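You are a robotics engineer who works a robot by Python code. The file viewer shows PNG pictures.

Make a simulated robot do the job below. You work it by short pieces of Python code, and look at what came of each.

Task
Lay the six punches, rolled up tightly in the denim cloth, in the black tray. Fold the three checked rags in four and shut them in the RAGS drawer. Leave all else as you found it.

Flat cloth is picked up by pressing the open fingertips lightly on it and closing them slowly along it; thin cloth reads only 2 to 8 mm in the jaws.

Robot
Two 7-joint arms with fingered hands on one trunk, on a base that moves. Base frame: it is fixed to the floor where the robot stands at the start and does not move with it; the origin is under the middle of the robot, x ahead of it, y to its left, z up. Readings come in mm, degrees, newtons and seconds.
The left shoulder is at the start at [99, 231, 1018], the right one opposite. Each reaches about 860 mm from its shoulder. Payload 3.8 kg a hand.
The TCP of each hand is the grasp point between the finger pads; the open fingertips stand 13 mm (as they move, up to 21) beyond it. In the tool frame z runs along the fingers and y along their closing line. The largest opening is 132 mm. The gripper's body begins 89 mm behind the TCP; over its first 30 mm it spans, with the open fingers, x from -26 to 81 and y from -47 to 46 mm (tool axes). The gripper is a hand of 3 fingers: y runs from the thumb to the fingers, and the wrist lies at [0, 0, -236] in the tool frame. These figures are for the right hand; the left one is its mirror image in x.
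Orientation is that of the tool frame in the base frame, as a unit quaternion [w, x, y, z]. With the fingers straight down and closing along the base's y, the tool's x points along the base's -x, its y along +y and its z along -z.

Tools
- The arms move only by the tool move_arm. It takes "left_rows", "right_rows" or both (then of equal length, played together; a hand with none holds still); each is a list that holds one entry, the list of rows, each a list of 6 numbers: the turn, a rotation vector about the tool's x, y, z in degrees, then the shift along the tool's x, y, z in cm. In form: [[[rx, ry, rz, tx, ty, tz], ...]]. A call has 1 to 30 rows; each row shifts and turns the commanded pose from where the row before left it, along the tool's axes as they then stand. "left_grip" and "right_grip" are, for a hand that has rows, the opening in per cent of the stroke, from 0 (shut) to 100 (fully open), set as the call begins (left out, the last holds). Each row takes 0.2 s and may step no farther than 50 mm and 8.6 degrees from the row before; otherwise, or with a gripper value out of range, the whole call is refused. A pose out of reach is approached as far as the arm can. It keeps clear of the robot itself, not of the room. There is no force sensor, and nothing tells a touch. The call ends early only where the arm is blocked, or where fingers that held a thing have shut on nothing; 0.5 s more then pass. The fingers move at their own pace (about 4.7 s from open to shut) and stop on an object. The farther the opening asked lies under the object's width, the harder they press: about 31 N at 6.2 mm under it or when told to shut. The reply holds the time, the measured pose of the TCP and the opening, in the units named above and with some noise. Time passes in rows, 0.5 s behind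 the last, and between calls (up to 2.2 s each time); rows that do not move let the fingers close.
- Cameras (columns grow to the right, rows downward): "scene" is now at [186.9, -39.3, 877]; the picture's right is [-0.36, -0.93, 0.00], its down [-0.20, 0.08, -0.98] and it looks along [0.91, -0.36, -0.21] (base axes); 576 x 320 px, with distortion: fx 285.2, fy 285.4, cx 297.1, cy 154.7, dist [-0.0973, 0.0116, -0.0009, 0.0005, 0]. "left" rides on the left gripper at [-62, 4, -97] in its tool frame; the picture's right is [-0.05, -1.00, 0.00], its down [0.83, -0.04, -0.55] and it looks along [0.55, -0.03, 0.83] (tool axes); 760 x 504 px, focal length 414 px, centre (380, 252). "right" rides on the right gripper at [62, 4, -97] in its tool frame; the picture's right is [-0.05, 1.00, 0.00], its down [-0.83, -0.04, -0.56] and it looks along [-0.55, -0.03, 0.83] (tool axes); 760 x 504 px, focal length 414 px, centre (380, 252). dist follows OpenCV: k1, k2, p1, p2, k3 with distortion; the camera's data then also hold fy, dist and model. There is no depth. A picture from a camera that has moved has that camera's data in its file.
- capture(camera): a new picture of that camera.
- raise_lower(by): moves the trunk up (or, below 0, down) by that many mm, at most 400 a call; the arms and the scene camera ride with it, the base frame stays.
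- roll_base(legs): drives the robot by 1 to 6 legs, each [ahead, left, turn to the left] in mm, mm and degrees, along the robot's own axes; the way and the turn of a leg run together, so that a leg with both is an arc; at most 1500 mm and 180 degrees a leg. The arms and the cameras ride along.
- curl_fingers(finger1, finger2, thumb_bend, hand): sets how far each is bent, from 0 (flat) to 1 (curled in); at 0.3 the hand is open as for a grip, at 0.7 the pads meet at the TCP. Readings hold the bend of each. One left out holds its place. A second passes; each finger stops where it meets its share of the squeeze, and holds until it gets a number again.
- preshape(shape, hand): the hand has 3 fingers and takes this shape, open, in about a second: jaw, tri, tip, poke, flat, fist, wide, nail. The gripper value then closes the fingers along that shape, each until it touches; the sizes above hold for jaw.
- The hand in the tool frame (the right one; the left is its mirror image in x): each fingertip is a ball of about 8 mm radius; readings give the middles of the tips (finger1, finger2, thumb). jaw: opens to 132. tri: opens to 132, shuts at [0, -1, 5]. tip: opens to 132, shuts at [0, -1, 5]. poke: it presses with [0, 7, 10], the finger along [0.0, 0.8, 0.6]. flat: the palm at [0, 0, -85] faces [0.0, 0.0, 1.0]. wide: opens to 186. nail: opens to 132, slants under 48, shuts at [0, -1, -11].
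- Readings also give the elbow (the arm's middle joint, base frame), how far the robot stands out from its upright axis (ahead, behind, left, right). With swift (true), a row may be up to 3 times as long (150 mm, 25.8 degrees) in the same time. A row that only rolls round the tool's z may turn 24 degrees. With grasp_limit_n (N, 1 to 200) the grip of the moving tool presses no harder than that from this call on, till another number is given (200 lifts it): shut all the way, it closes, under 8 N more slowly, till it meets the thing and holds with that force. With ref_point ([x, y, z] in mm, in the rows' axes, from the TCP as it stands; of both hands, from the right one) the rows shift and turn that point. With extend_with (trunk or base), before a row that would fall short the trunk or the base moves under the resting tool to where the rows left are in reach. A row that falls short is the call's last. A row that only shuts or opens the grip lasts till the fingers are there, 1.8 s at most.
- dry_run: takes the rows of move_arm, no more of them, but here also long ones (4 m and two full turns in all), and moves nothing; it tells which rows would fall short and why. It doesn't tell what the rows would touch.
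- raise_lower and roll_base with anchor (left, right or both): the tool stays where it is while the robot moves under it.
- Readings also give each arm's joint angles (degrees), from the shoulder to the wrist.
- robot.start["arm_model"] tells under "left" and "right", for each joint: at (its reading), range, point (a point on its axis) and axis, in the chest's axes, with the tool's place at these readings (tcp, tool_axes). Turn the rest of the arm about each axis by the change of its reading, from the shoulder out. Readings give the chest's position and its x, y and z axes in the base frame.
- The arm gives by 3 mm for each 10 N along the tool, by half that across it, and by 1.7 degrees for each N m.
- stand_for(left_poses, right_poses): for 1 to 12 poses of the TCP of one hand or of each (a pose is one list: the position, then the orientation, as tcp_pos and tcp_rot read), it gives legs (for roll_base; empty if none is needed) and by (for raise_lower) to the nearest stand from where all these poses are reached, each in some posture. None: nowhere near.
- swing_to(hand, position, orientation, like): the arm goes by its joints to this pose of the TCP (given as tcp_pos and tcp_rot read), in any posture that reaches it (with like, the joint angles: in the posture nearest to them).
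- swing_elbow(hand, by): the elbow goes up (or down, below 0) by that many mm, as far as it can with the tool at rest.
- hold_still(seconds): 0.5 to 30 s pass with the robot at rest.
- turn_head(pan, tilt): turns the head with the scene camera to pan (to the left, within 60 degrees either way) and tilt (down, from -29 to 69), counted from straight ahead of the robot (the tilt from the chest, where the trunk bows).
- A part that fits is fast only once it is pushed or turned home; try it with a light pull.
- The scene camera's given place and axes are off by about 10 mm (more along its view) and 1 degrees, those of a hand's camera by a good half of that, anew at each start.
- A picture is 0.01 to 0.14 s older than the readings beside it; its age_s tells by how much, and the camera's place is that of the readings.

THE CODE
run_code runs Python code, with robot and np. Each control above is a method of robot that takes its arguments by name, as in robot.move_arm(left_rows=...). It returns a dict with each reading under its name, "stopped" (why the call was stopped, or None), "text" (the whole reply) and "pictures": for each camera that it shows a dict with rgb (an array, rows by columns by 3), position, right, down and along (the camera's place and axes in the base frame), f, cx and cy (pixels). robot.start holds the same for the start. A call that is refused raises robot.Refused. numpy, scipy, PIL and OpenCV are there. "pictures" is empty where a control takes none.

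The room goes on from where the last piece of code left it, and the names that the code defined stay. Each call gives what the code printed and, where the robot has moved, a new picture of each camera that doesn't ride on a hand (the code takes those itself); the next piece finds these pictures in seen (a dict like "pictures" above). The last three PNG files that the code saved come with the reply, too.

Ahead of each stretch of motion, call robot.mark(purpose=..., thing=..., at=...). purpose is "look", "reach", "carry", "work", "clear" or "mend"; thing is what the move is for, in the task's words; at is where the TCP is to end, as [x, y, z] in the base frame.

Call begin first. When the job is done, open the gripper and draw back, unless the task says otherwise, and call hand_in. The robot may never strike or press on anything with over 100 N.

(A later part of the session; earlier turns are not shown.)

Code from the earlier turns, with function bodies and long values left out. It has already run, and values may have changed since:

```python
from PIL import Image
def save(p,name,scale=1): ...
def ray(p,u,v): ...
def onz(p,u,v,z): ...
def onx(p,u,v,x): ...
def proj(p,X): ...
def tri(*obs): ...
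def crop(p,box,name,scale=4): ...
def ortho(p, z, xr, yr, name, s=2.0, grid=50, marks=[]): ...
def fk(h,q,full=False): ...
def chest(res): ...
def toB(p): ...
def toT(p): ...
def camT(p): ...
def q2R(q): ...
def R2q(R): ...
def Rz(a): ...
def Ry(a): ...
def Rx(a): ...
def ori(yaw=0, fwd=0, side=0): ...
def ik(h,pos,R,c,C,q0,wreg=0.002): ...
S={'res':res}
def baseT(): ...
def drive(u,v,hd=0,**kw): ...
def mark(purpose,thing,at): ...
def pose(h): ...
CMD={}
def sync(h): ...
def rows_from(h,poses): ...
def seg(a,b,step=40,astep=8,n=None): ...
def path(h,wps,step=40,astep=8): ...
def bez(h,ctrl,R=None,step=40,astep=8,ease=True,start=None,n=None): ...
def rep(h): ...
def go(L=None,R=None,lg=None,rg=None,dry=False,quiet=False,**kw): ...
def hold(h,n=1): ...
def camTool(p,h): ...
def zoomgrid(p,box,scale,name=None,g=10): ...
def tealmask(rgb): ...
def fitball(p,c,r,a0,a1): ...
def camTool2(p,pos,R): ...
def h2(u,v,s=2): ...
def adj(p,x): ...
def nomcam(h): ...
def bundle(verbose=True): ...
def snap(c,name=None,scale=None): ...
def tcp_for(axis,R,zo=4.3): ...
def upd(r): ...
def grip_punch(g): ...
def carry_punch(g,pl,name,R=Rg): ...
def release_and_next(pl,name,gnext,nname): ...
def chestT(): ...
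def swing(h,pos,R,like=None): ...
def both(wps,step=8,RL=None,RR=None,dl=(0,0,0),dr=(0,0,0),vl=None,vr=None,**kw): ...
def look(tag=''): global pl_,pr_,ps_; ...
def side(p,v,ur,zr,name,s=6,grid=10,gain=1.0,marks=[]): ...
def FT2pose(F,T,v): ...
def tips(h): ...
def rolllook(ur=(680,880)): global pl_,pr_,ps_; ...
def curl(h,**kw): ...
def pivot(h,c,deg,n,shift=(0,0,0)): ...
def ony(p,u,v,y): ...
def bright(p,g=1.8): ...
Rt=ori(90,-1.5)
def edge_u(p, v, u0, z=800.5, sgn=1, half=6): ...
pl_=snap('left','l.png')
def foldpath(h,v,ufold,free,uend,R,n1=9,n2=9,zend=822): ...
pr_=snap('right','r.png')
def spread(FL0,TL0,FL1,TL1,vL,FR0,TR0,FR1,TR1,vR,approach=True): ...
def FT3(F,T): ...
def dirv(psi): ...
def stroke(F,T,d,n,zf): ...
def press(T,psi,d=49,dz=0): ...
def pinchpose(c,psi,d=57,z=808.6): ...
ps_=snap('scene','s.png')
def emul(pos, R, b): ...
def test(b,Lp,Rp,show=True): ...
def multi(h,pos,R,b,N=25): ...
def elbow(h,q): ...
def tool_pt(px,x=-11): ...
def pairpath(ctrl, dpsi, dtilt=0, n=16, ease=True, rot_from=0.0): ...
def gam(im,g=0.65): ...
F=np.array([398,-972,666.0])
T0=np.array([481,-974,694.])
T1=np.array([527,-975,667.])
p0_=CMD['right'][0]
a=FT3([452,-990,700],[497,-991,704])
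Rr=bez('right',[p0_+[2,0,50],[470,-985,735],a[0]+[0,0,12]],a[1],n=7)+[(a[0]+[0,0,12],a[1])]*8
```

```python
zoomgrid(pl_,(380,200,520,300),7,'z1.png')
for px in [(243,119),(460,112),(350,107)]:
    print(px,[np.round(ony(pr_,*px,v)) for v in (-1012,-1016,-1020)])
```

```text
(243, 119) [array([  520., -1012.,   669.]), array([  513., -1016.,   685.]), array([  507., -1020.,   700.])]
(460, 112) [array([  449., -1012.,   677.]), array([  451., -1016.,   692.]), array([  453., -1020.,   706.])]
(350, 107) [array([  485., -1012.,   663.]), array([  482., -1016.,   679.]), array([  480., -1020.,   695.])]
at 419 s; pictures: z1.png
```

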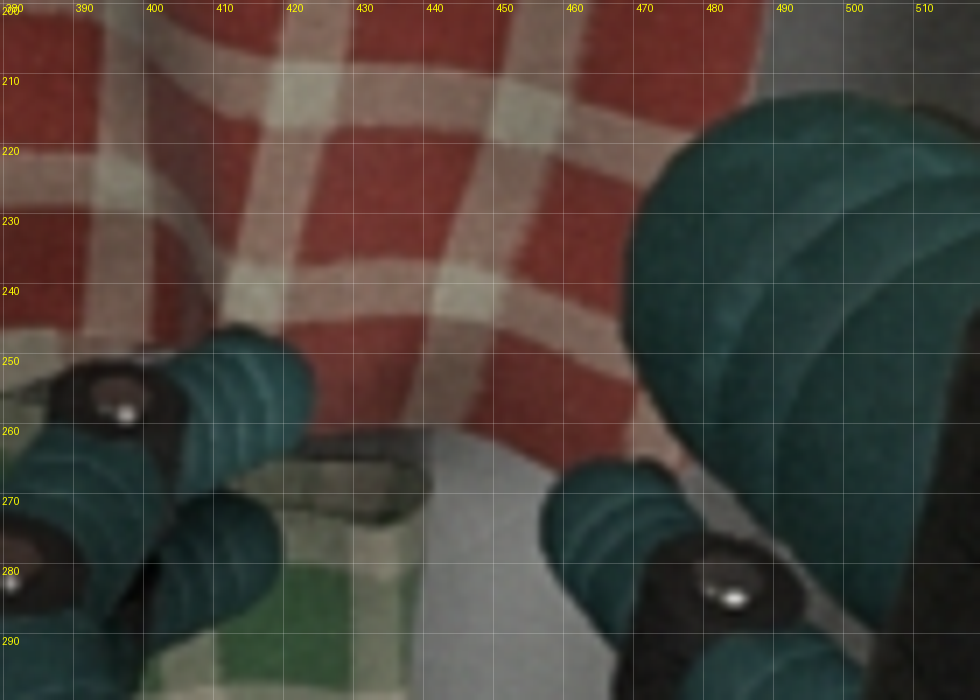

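```python
print(tri((pl_,440,260.5),(pr_,352,106)),tri((pl_,446,242),(pr_,355,183)),tri((pl_,416,242),(pr_,442,182)))
a=FT3([460,-988,665.5],[505,-989,665.5])
mark('work','red rag',a[0])
Rr=bez('right',[[478,-989,690],a[0]],a[1],n=8)+[a]*8
go(R=Rr)
look()
gam(Image.fromarray(pr_['rgb'])).save('r.png')
```

```text
(array([  482.7, -1014. ,   669.7]), [0.2, 0.2]) (array([ 484.1, -989.8,  675.1]), [0.1, 0.1]) (array([ 455.9, -990. ,  678.4]), [1.1, 1.1])
right at [ 483.  -988.3  675.2] err [0.7 0.2 4.7] rot err [0.1 0.1 0. ] w 27.3 q [69, 23, -87, 70, -107, 66, 66]
at 422 s; pictures: scene, l.png, s.png, r.png
```

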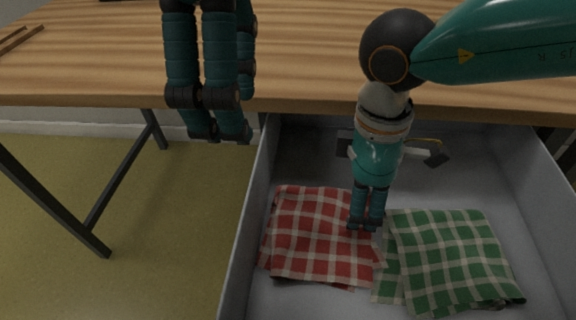

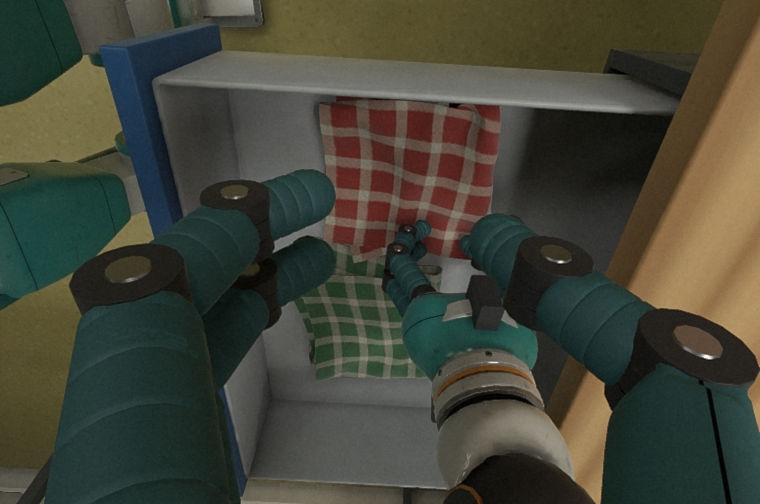

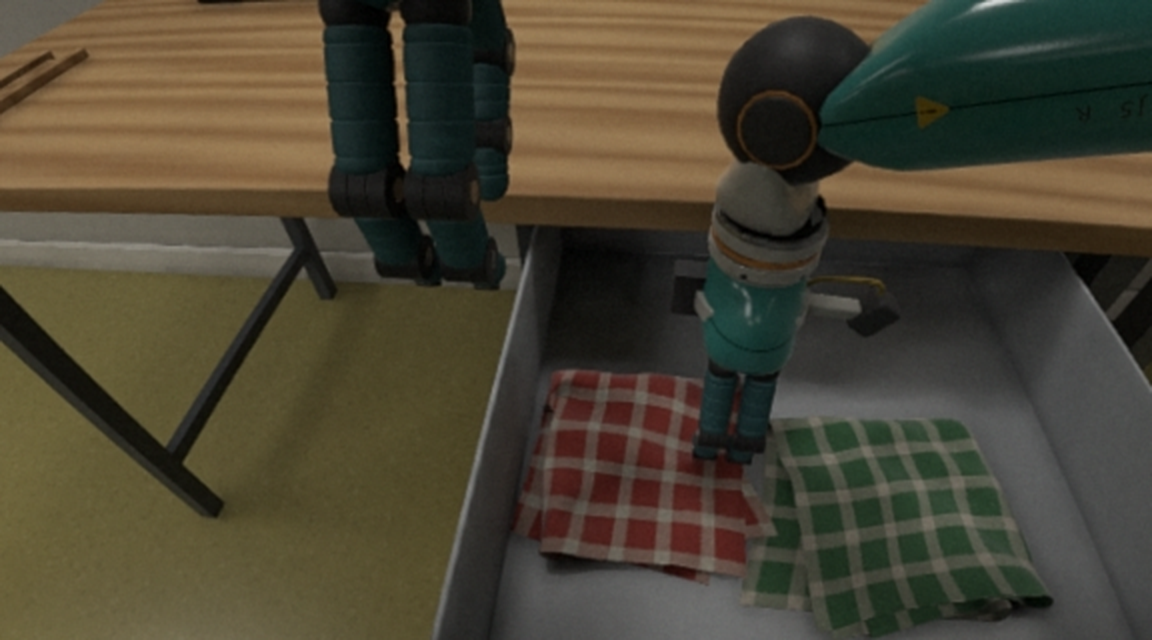

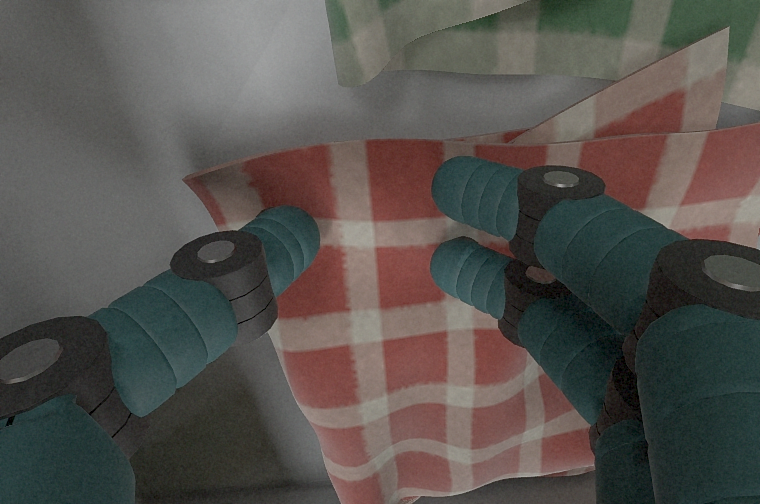

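```python
mark('clear','red rag',[430,-1060,940])
p0_=CMD['right'][0]
Rr=bez('right',[p0_+[0,0,70],[450,-1030,830],[430,-1070,945]],Rt,n=11)
Ll=bez('left',[[430,-830,945]],Rt,n=11)
go(L=Ll,R=Rr,rg=40)
look()
gam(ortho(ps_,657,(290,580),(-1220,-820),None,s=3,grid=20)).save('os.png')
pRG_s,pRG_l,pRG_r=ps_,pl_,pr_
```

```text
left at [ 430.2 -830.1  945.7] err [ 0.2 -0.1  0.7] rot err [-0.1 -0.2  0.1] w 40.0 q [106, 54, -98, 114, -79, 68, 77]
right at [  430.  -1070.3   944.6] err [ 0.  -0.3 -0.4] rot err [ 0.2 -0.1 -0.2] w 39.8 q [86, 56, -74, 115, -88, 85, 78]
at 425 s; pictures: scene, r.png, s.png, os.png
```

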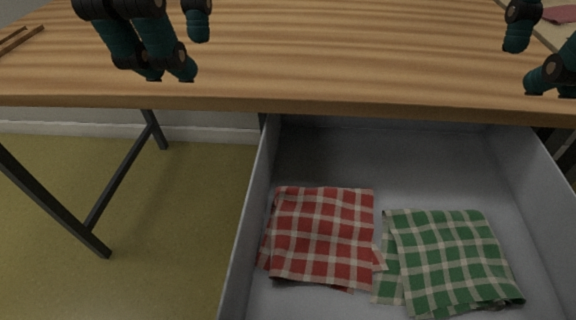

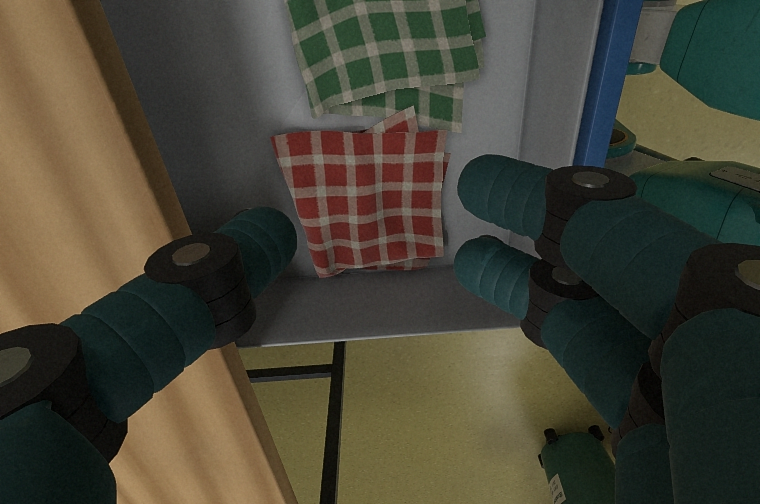

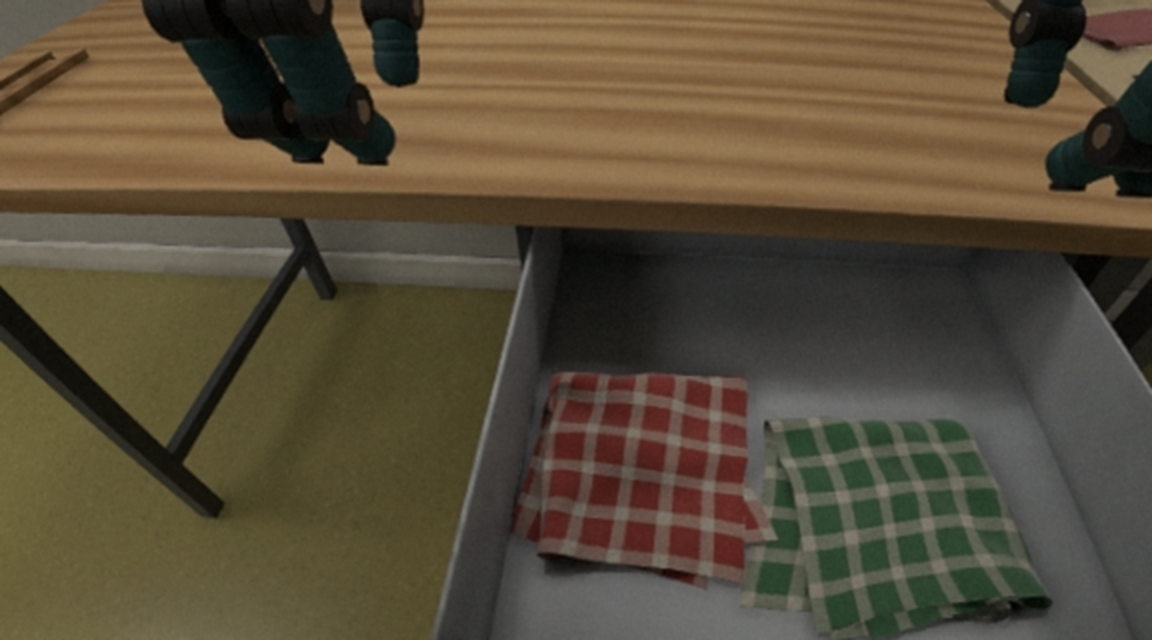

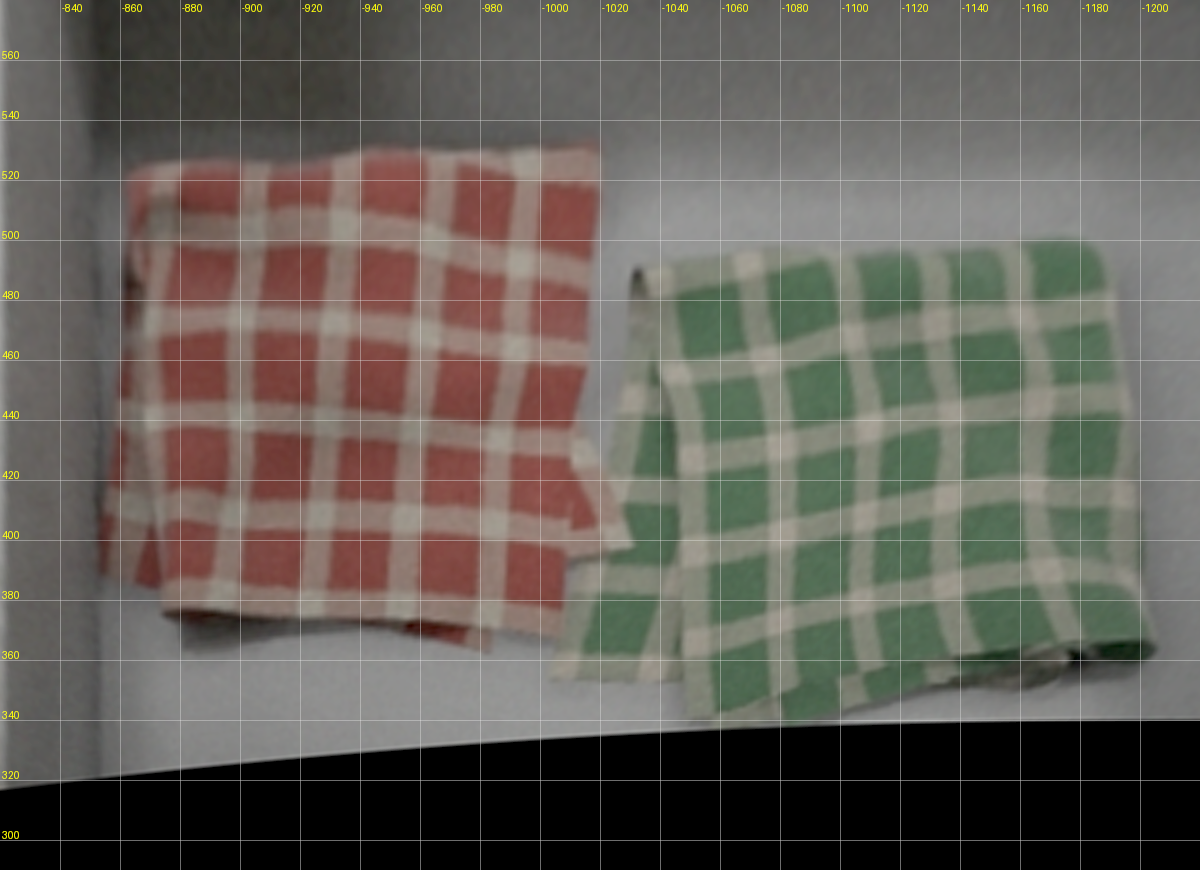

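```python
def drive_legs(pts):
    u0,v0,h0=baseT(); legs=[]
    for u,v,hd in pts:
        dh=hd-h0; d=Rz(-h0-dh/2)@np.array([u-u0,v-v0,0]); a=np.radians(dh)/2
        if abs(a)>1e-4: d=d*a/np.sin(a)
        legs.append([float(d[0]),float(d[1]),float(dh)]); u0,v0,h0=u,v,hd
    r=upd(robot.roll_base(legs=legs)); print('base',np.round(baseT(),1),r['stopped']); sync('left'); sync('right'); return r
mark('reach','brown rag',[760,-1900,945])
drive_legs([(70,-1500,0),(345,-2000,0)])
r=upd(robot.turn_head(pan=0,tilt=35))
rep('left');rep('right')
look()
```

```text
base [  335.1 -2009.4    -0.7] None
left at [  722.8 -1900.6   945.6] err [ 0.5 -0.9  0.1] rot err [0. 0. 0.] w 40.0 q [106, 54, -98, 114, -79, 68, 77]
right at [  719.3 -2140.2   944.9] err [ 0.5 -0.6 -0.1] rot err [0. 0. 0.] w 39.8 q [87, 56, -76, 115, -88, 84, 78]
at 436 s; pictures: scene, l.png, r.png, s.png
```

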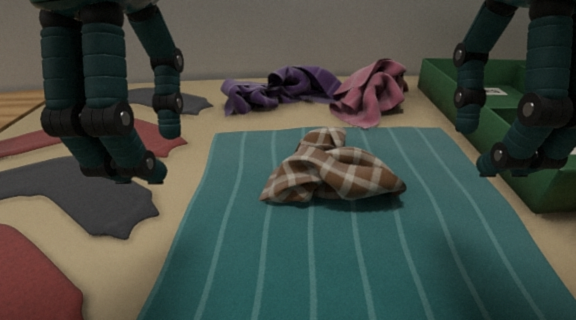

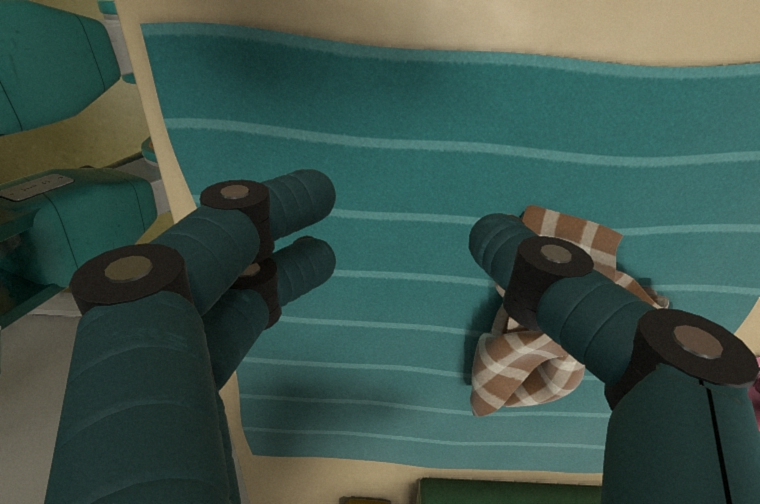

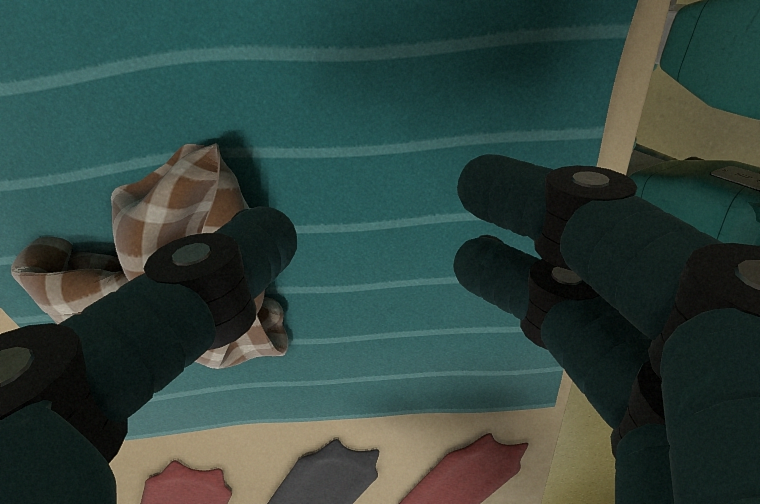

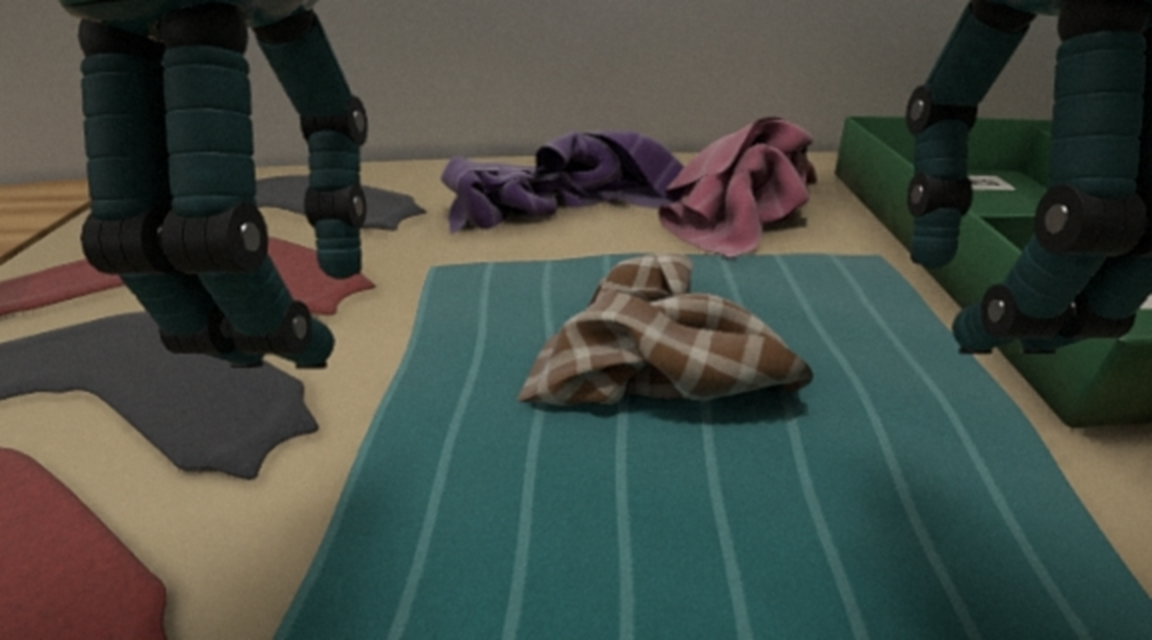

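```python
gam(Image.fromarray(ps_['rgb']).crop((250,115,420,215)).resize((1190,700),Image.BICUBIC),0.8).save('c1.png')
zoomgrid(pl_,(460,190,680,430),4,'z1.png',g=20)
gam(zoomgrid(pr_,(0,130,300,380),4,None,g=20),0.7).save('z2.png')
print('right tip',tri((ps_,*h2(811,378)),(pl_,478,416),(pr_,217,144)))
print('left tip',tri((ps_,*h2(519,400)),(pl_,527,207),(pr_,285,354)))
print('towel corner NL',tri((pl_,141,23),(pr_,555,407)))
```

```text
right tip (array([  799.2, -2134.1,   829.8]), [3.6, 6.0, 2.8])
left tip (array([  806.4, -1956.6,   804. ]), [1.5, 3.3, 4.3])
towel corner NL (array([  577.5, -1861.7,   796.3]), [2.5, 2.5])
at 436 s; pictures: c1.png, z1.png, z2.png
```

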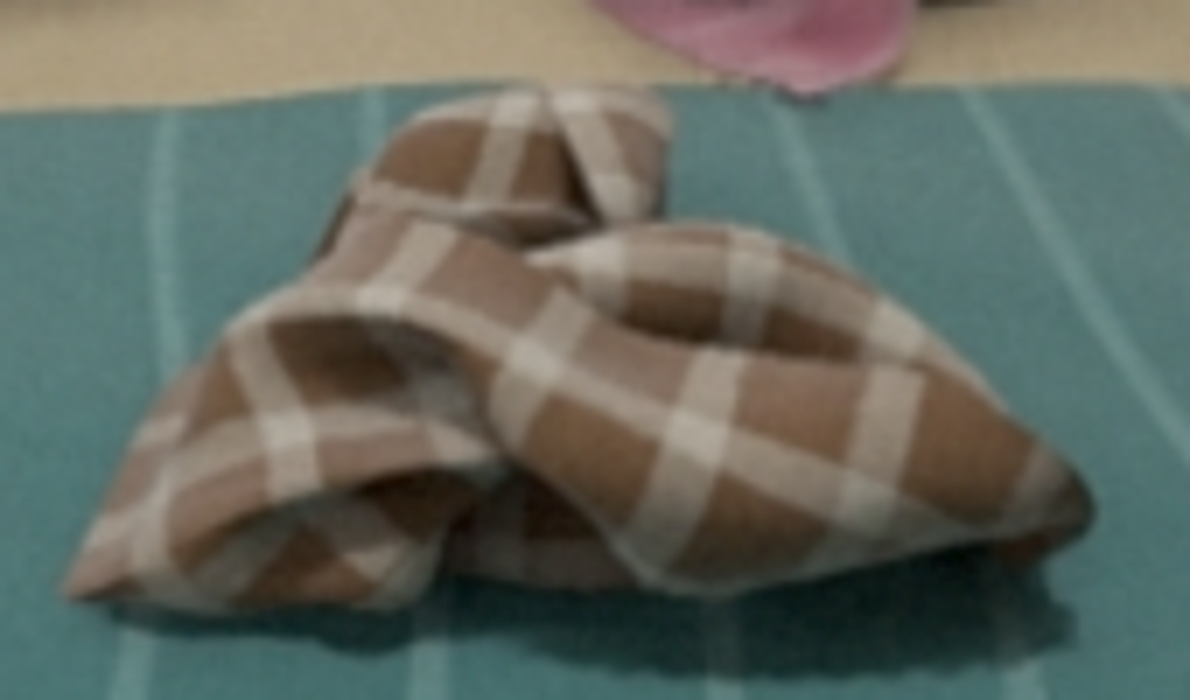

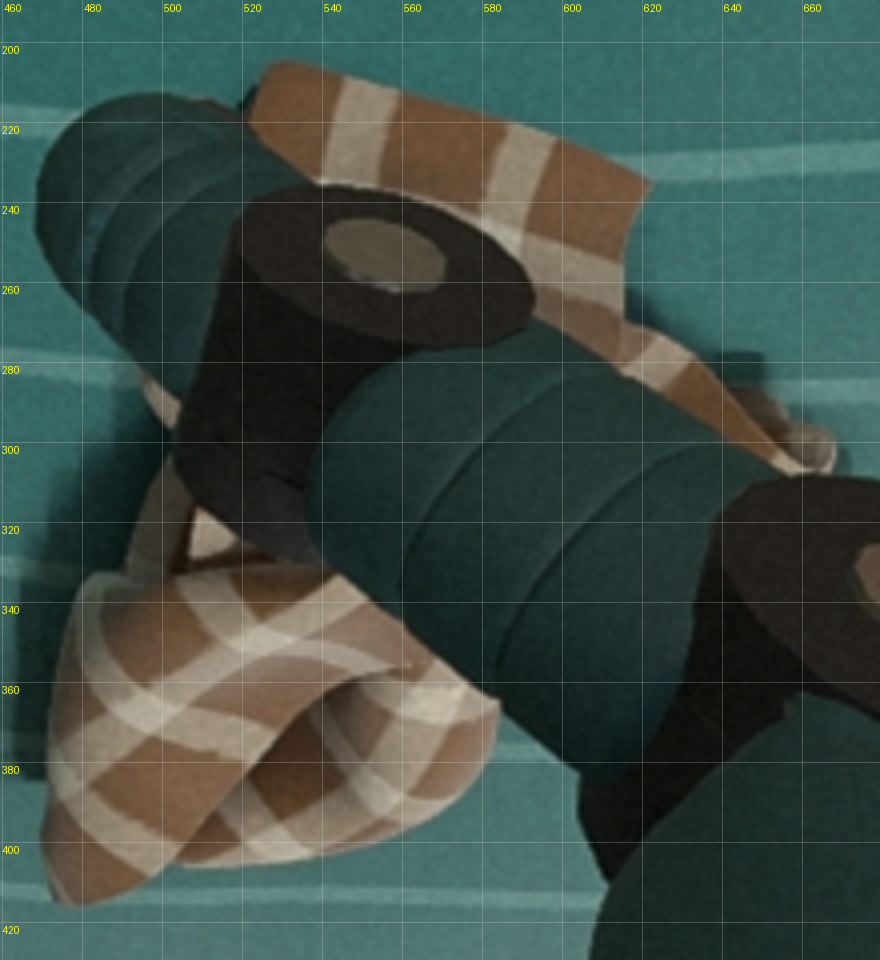

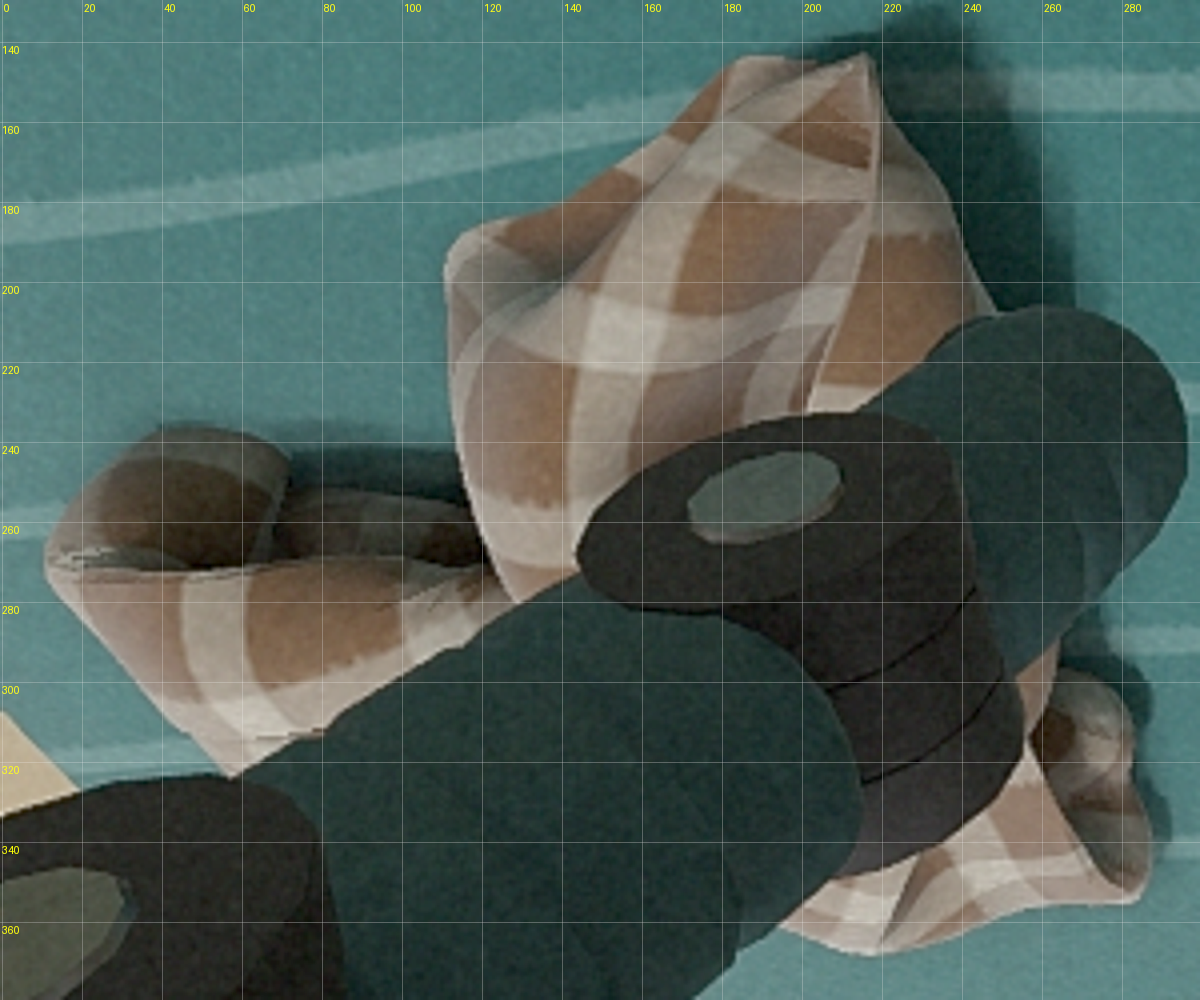

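```python
pB1=pl_; pBs=ps_; pBr=pr_
mark('reach','brown rag',[855,-1985,830])
go(L=bez('left',[[800,-1950,940],[852,-1985,900]],Rt,n=8),lg=50)
look()
gam(zoomgrid(pl_,(230,60,560,400),3,None,g=20),0.8).save('z1.png')
```

```text
left at [  852.1 -1985.8   900. ] err [ 0.1 -0.8  0. ] rot err [-0.   0.2 -0.2] w 49.4 q [100, 29, -96, 70, -75, 72, 58]
at 438 s; pictures: scene, r.png, s.png, z1.png
```

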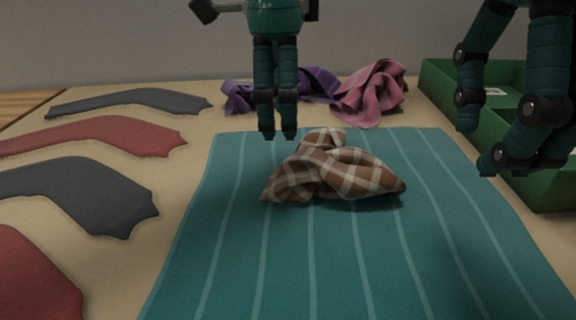

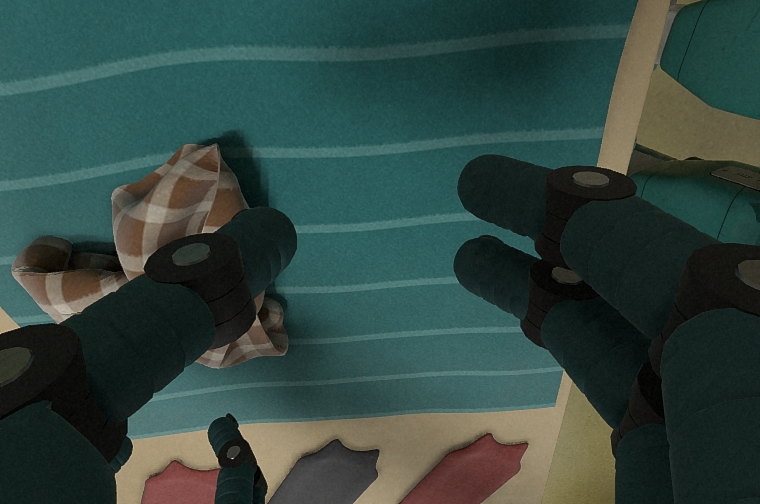

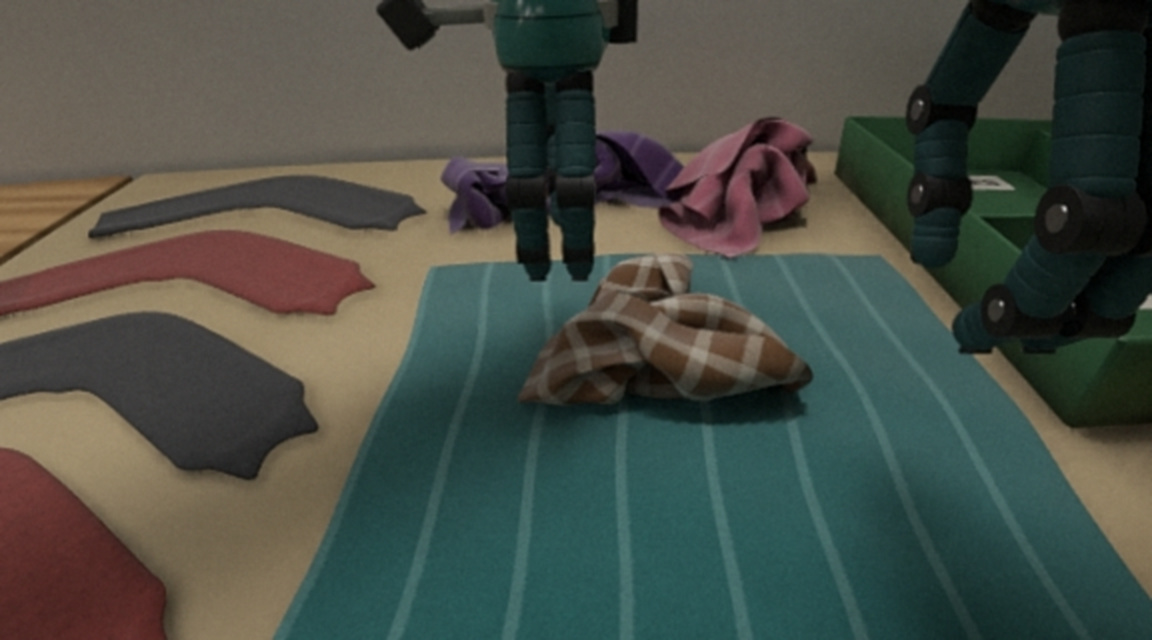

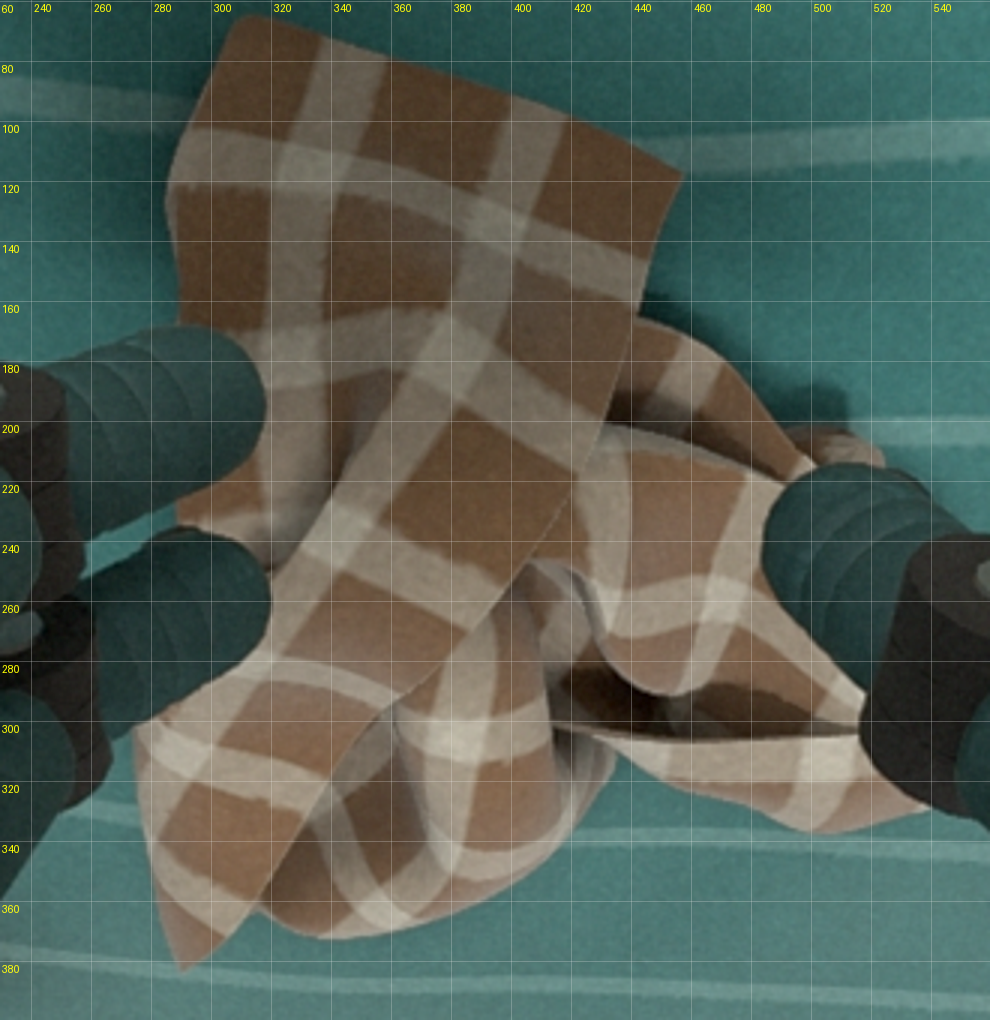

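```python
for nm,a,b_ in [('corner',(457,117),(622,235)),('E1 s1',(443,155),(615.5,261)),('E2 s1',(410,95),(592,223)),('E2 s2',(348,76),(552,210)),('E2 end',(313,65),(529,205))]:
    print(nm,tri((pl_,*a),(pB1,*b_)))
for nm,a,b_ in [('x12',(381,177),(250+375/7,115+300/7)),('x13',(346,243),(250+535/7,115+365/7)),('x14',(315,283),(250+700/7,115+432/7)),('E1 s2',(424,210),(250+435/7,115+228/7)),('E1 s3',(393,262),(250+575/7,115+295/7)),('x22',(328,180),(250+245/7,115+335/7))]:
    print(nm,tri((pl_,*a),(ps_,*b_)))
print('towel stripe',[onz(pl_,600,105,z) for z in (798,802)])
```

```text
corner (array([  877.7, -1974.1,   803.8]), [0.5, 0.5])
E1 s1 (array([  872.2, -1987.6,   816.4]), [1.1, 1.1])
E2 s1 (array([  854.8, -1965.6,   804.3]), [0.2, 0.2])
E2 s2 (array([  826.5, -1958.8,   802.8]), [0.8, 0.8])
E2 end (array([  810.8, -1955.4,   803.3]), [0.4, 0.4])
x12 (array([  846.4, -2004.6,   834.3]), [10.3, 10.3])
x13 (array([  830. , -2036.8,   832.5]), [6.1, 6.1])
x14 (array([  813.1, -2064.5,   830.1]), [5.6, 5.6])
E1 s2 (array([  866.8, -2017.7,   836.3]), [9.5, 9.5])
E1 s3 (array([  853.9, -2047.2,   830.8]), [5.7, 5.7])
x22 (array([  823.1, -1990.5,   849.2]), [0.5, 0.5])
towel stripe [array([  944.2, -1966.5,   798. ]), array([  942.3, -1965.7,   802. ])]
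at 438 s; pictures: none, as the robot has not moved
```

```python
g=pinchpose((859,-1983),0,d=62,z=816.5)
go(L=bez('left',[g[0]+[0,0,40],g[0]],g[1],n=9),lg=45)
print(tips('left'))
pl_=snap('left','l0.png')
go(L=hold('left',9),lg=0,grasp_limit_n=20)
print(S['res']['left_fingertips'])
mark('carry','brown rag',g[0]+[0,0,60])
go(L=path('left',[(g[0]+[0,0,60],None,12)]))
print(S['res']['left_fingertips'])
pl_=snap('left','l.png'); ps_=snap('scene','s.png')
```

```text
left at [  859.  -1983.3   820.8] err [ 0.3 -0.3 -0.7] rot err [-0.   0.2 -0.2] w 44.7 q [93, 24, -98, 62, -78, 67, 55]
[[  827.7 -1971.5   817.2]
 [  829.  -1995.5   816.6]
 [  889.  -1983.8   816.2]]
left at [  859.  -1983.3   821.1] err [ 0.3 -0.3 -0.4] rot err [-0.1  0.3 -0. ] w 0.0 q [93, 24, -98, 62, -78, 67, 55]
[[-12.4, 4.4, 5.6], [12.2, 5.0, 5.8], [-0.1, -4.3, 5.5]]
left at [  858.4 -1983.8   881.3] err [-0.3 -0.8 -0.2] rot err [-0.1  0.2 -0.2] w 0.0 q [98, 28, -96, 68, -76, 72, 57]
[[-12.4, 4.4, 5.6], [12.2, 5.0, 5.8], [-0.1, -4.3, 5.5]]
at 446 s; pictures: scene, l0.png, l.png, s.png
```

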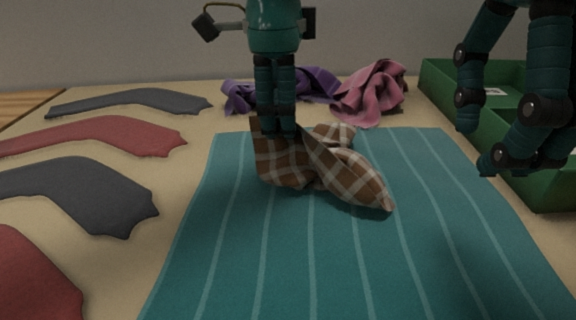

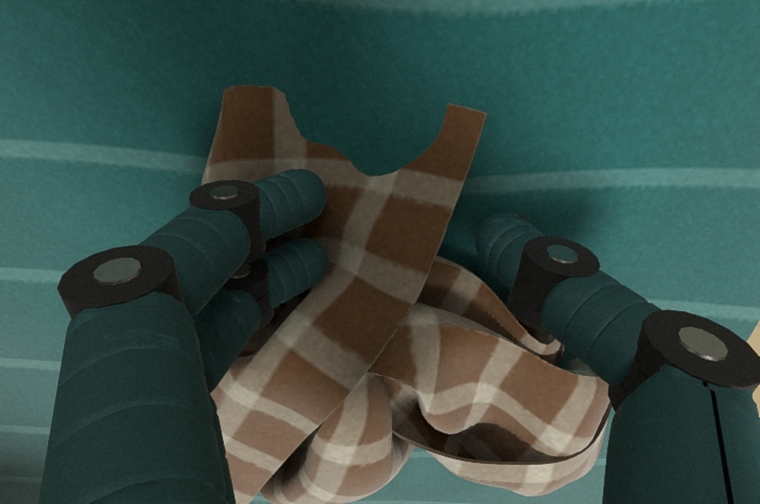

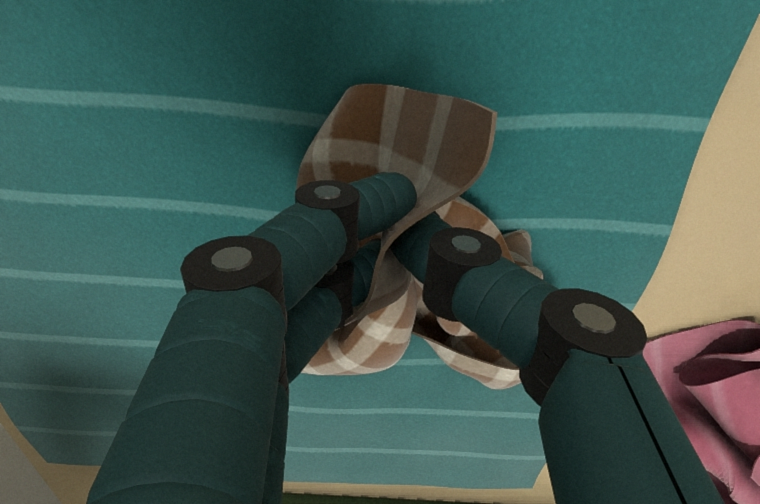

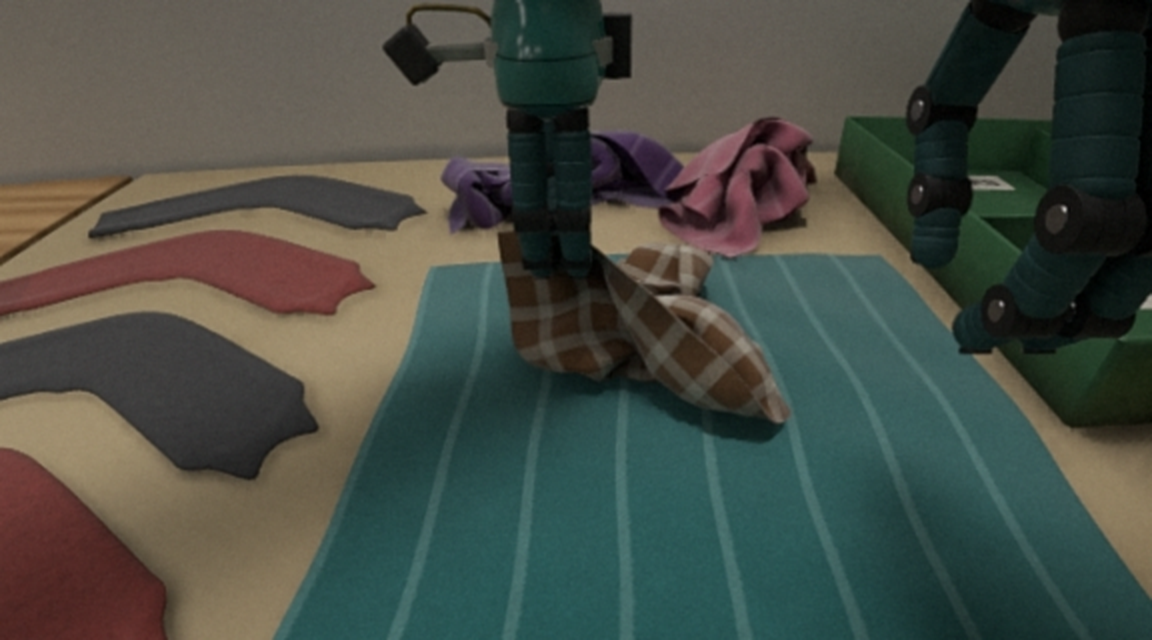

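```python
Ll=bez('left',[[858,-1990,1000],[800,-1985,1150],[730,-1965,1250]],ori(90,10),n=22)
go(L=Ll,dry=True)
mark('carry','brown rag',Ll[-1][0])
go(L=Ll[:9])
pl_=snap('left','l.png'); ps_=snap('scene','s.png')
```

```text
every row is in reach
left fingertips at the last pose, as now bent (base frame): [[508.0, -2022.0, 1243.0], [505.0, -2046.0, 1243.0], [515.0, -2035.0, 1246.0]]
left at [  834.  -1986.9  1030.8] err [ 0.  -1.4 -0.4] rot err [ 0.2  0.3 -0.1] w 0.0 q [113, 38, -92, 81, -71, 79, 64]
at 448 s; pictures: scene, l.png, s.png
```

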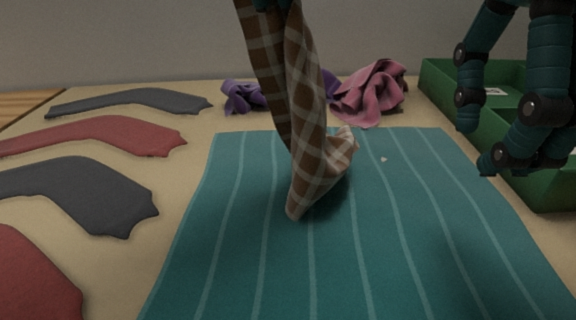

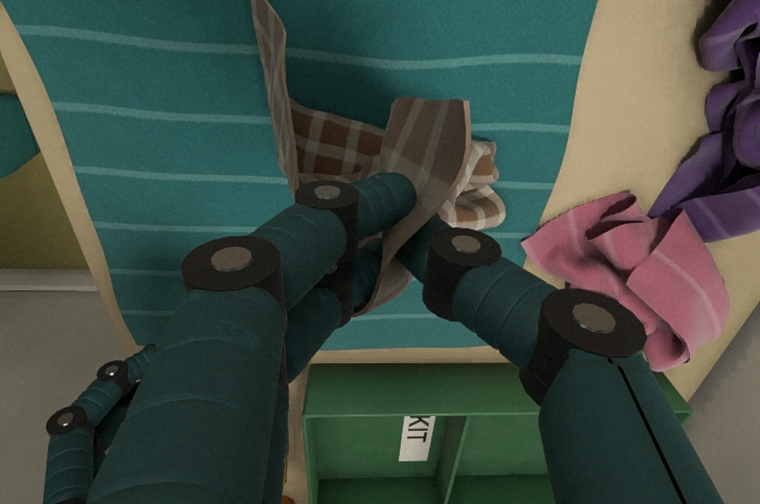

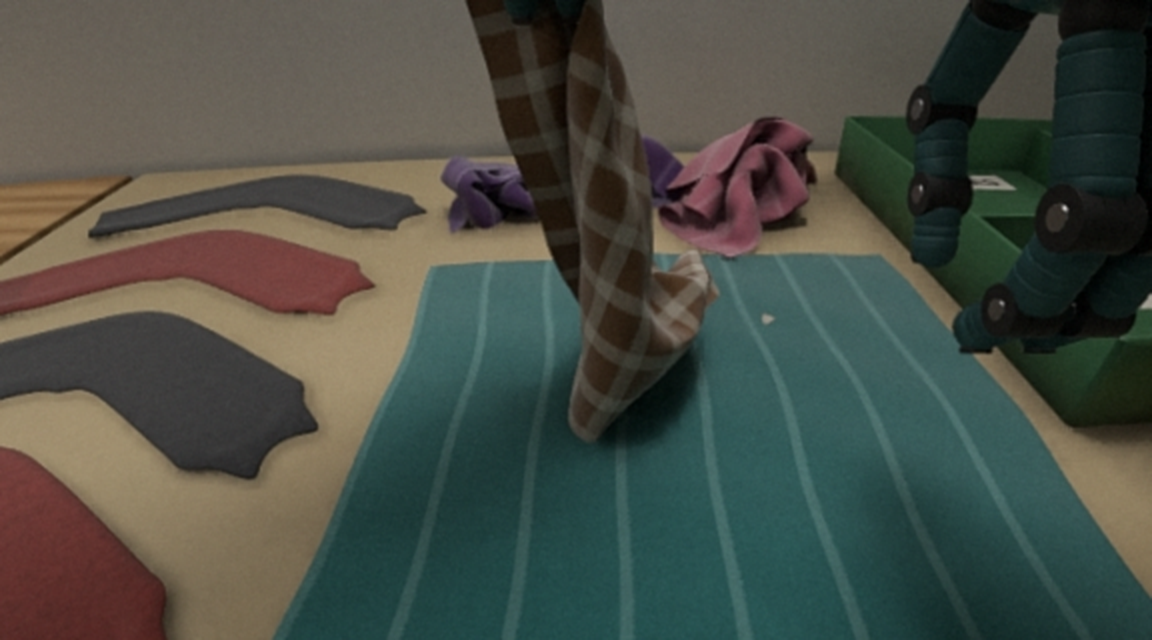

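```python
go(L=Ll[9:12])
pl_=snap('left','l.png'); ps_=snap('scene','s.png'); pr_=snap('right','r.png')
```

```text
left at [  811.6 -1984.1  1096.5] err [ 0.3 -1.2  0.1] rot err [ 0.3  0.3 -0.2] w 0.0 q [119, 42, -89, 86, -68, 84, 67]
at 452 s; pictures: scene, l.png, s.png, r.png
```

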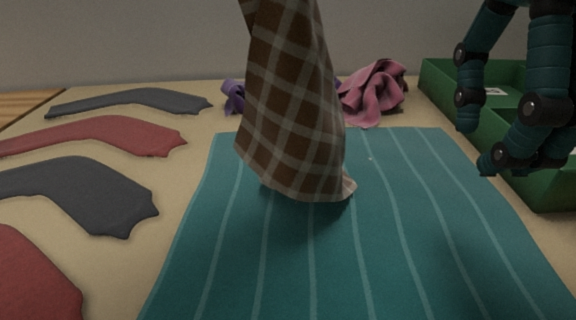

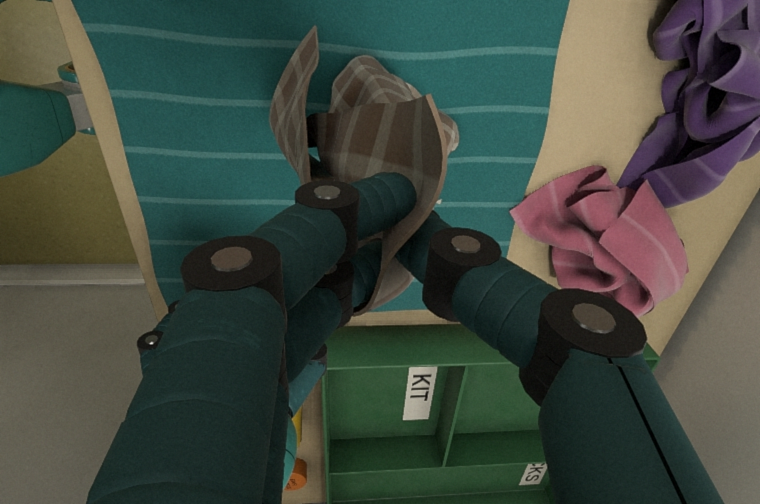

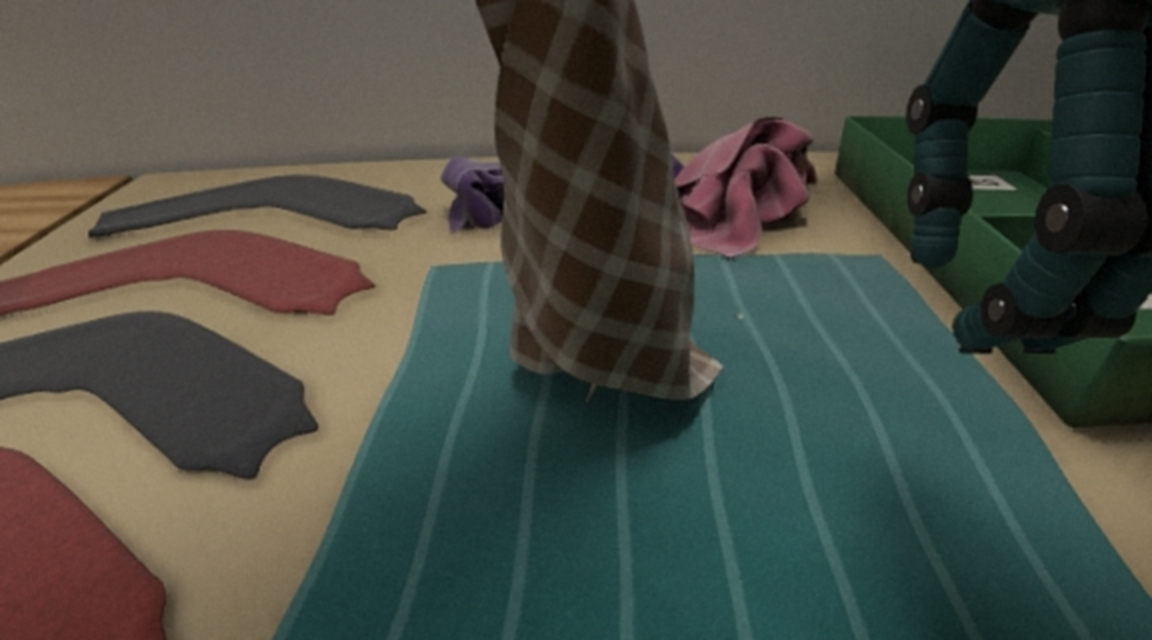

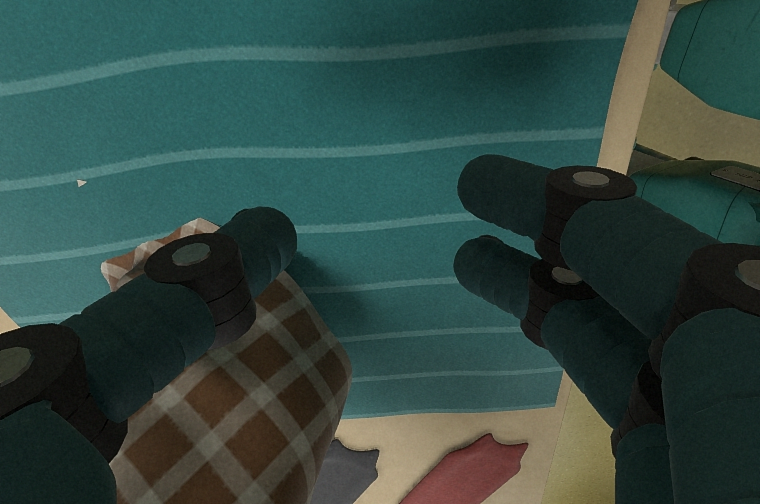

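```python
go(L=Ll[12:])
pl_=snap('left','l.png'); ps_=snap('scene','s.png'); pr_=snap('right','r.png')
```

```text
left at [  730.7 -1966.1  1249.8] err [ 0.7 -1.1 -0.2] rot err [-0.1  0.1 -0.2] w 0.0 q [134, 51, -82, 94, -59, 95, 73]
at 458 s; pictures: scene, l.png, s.png, r.png
```

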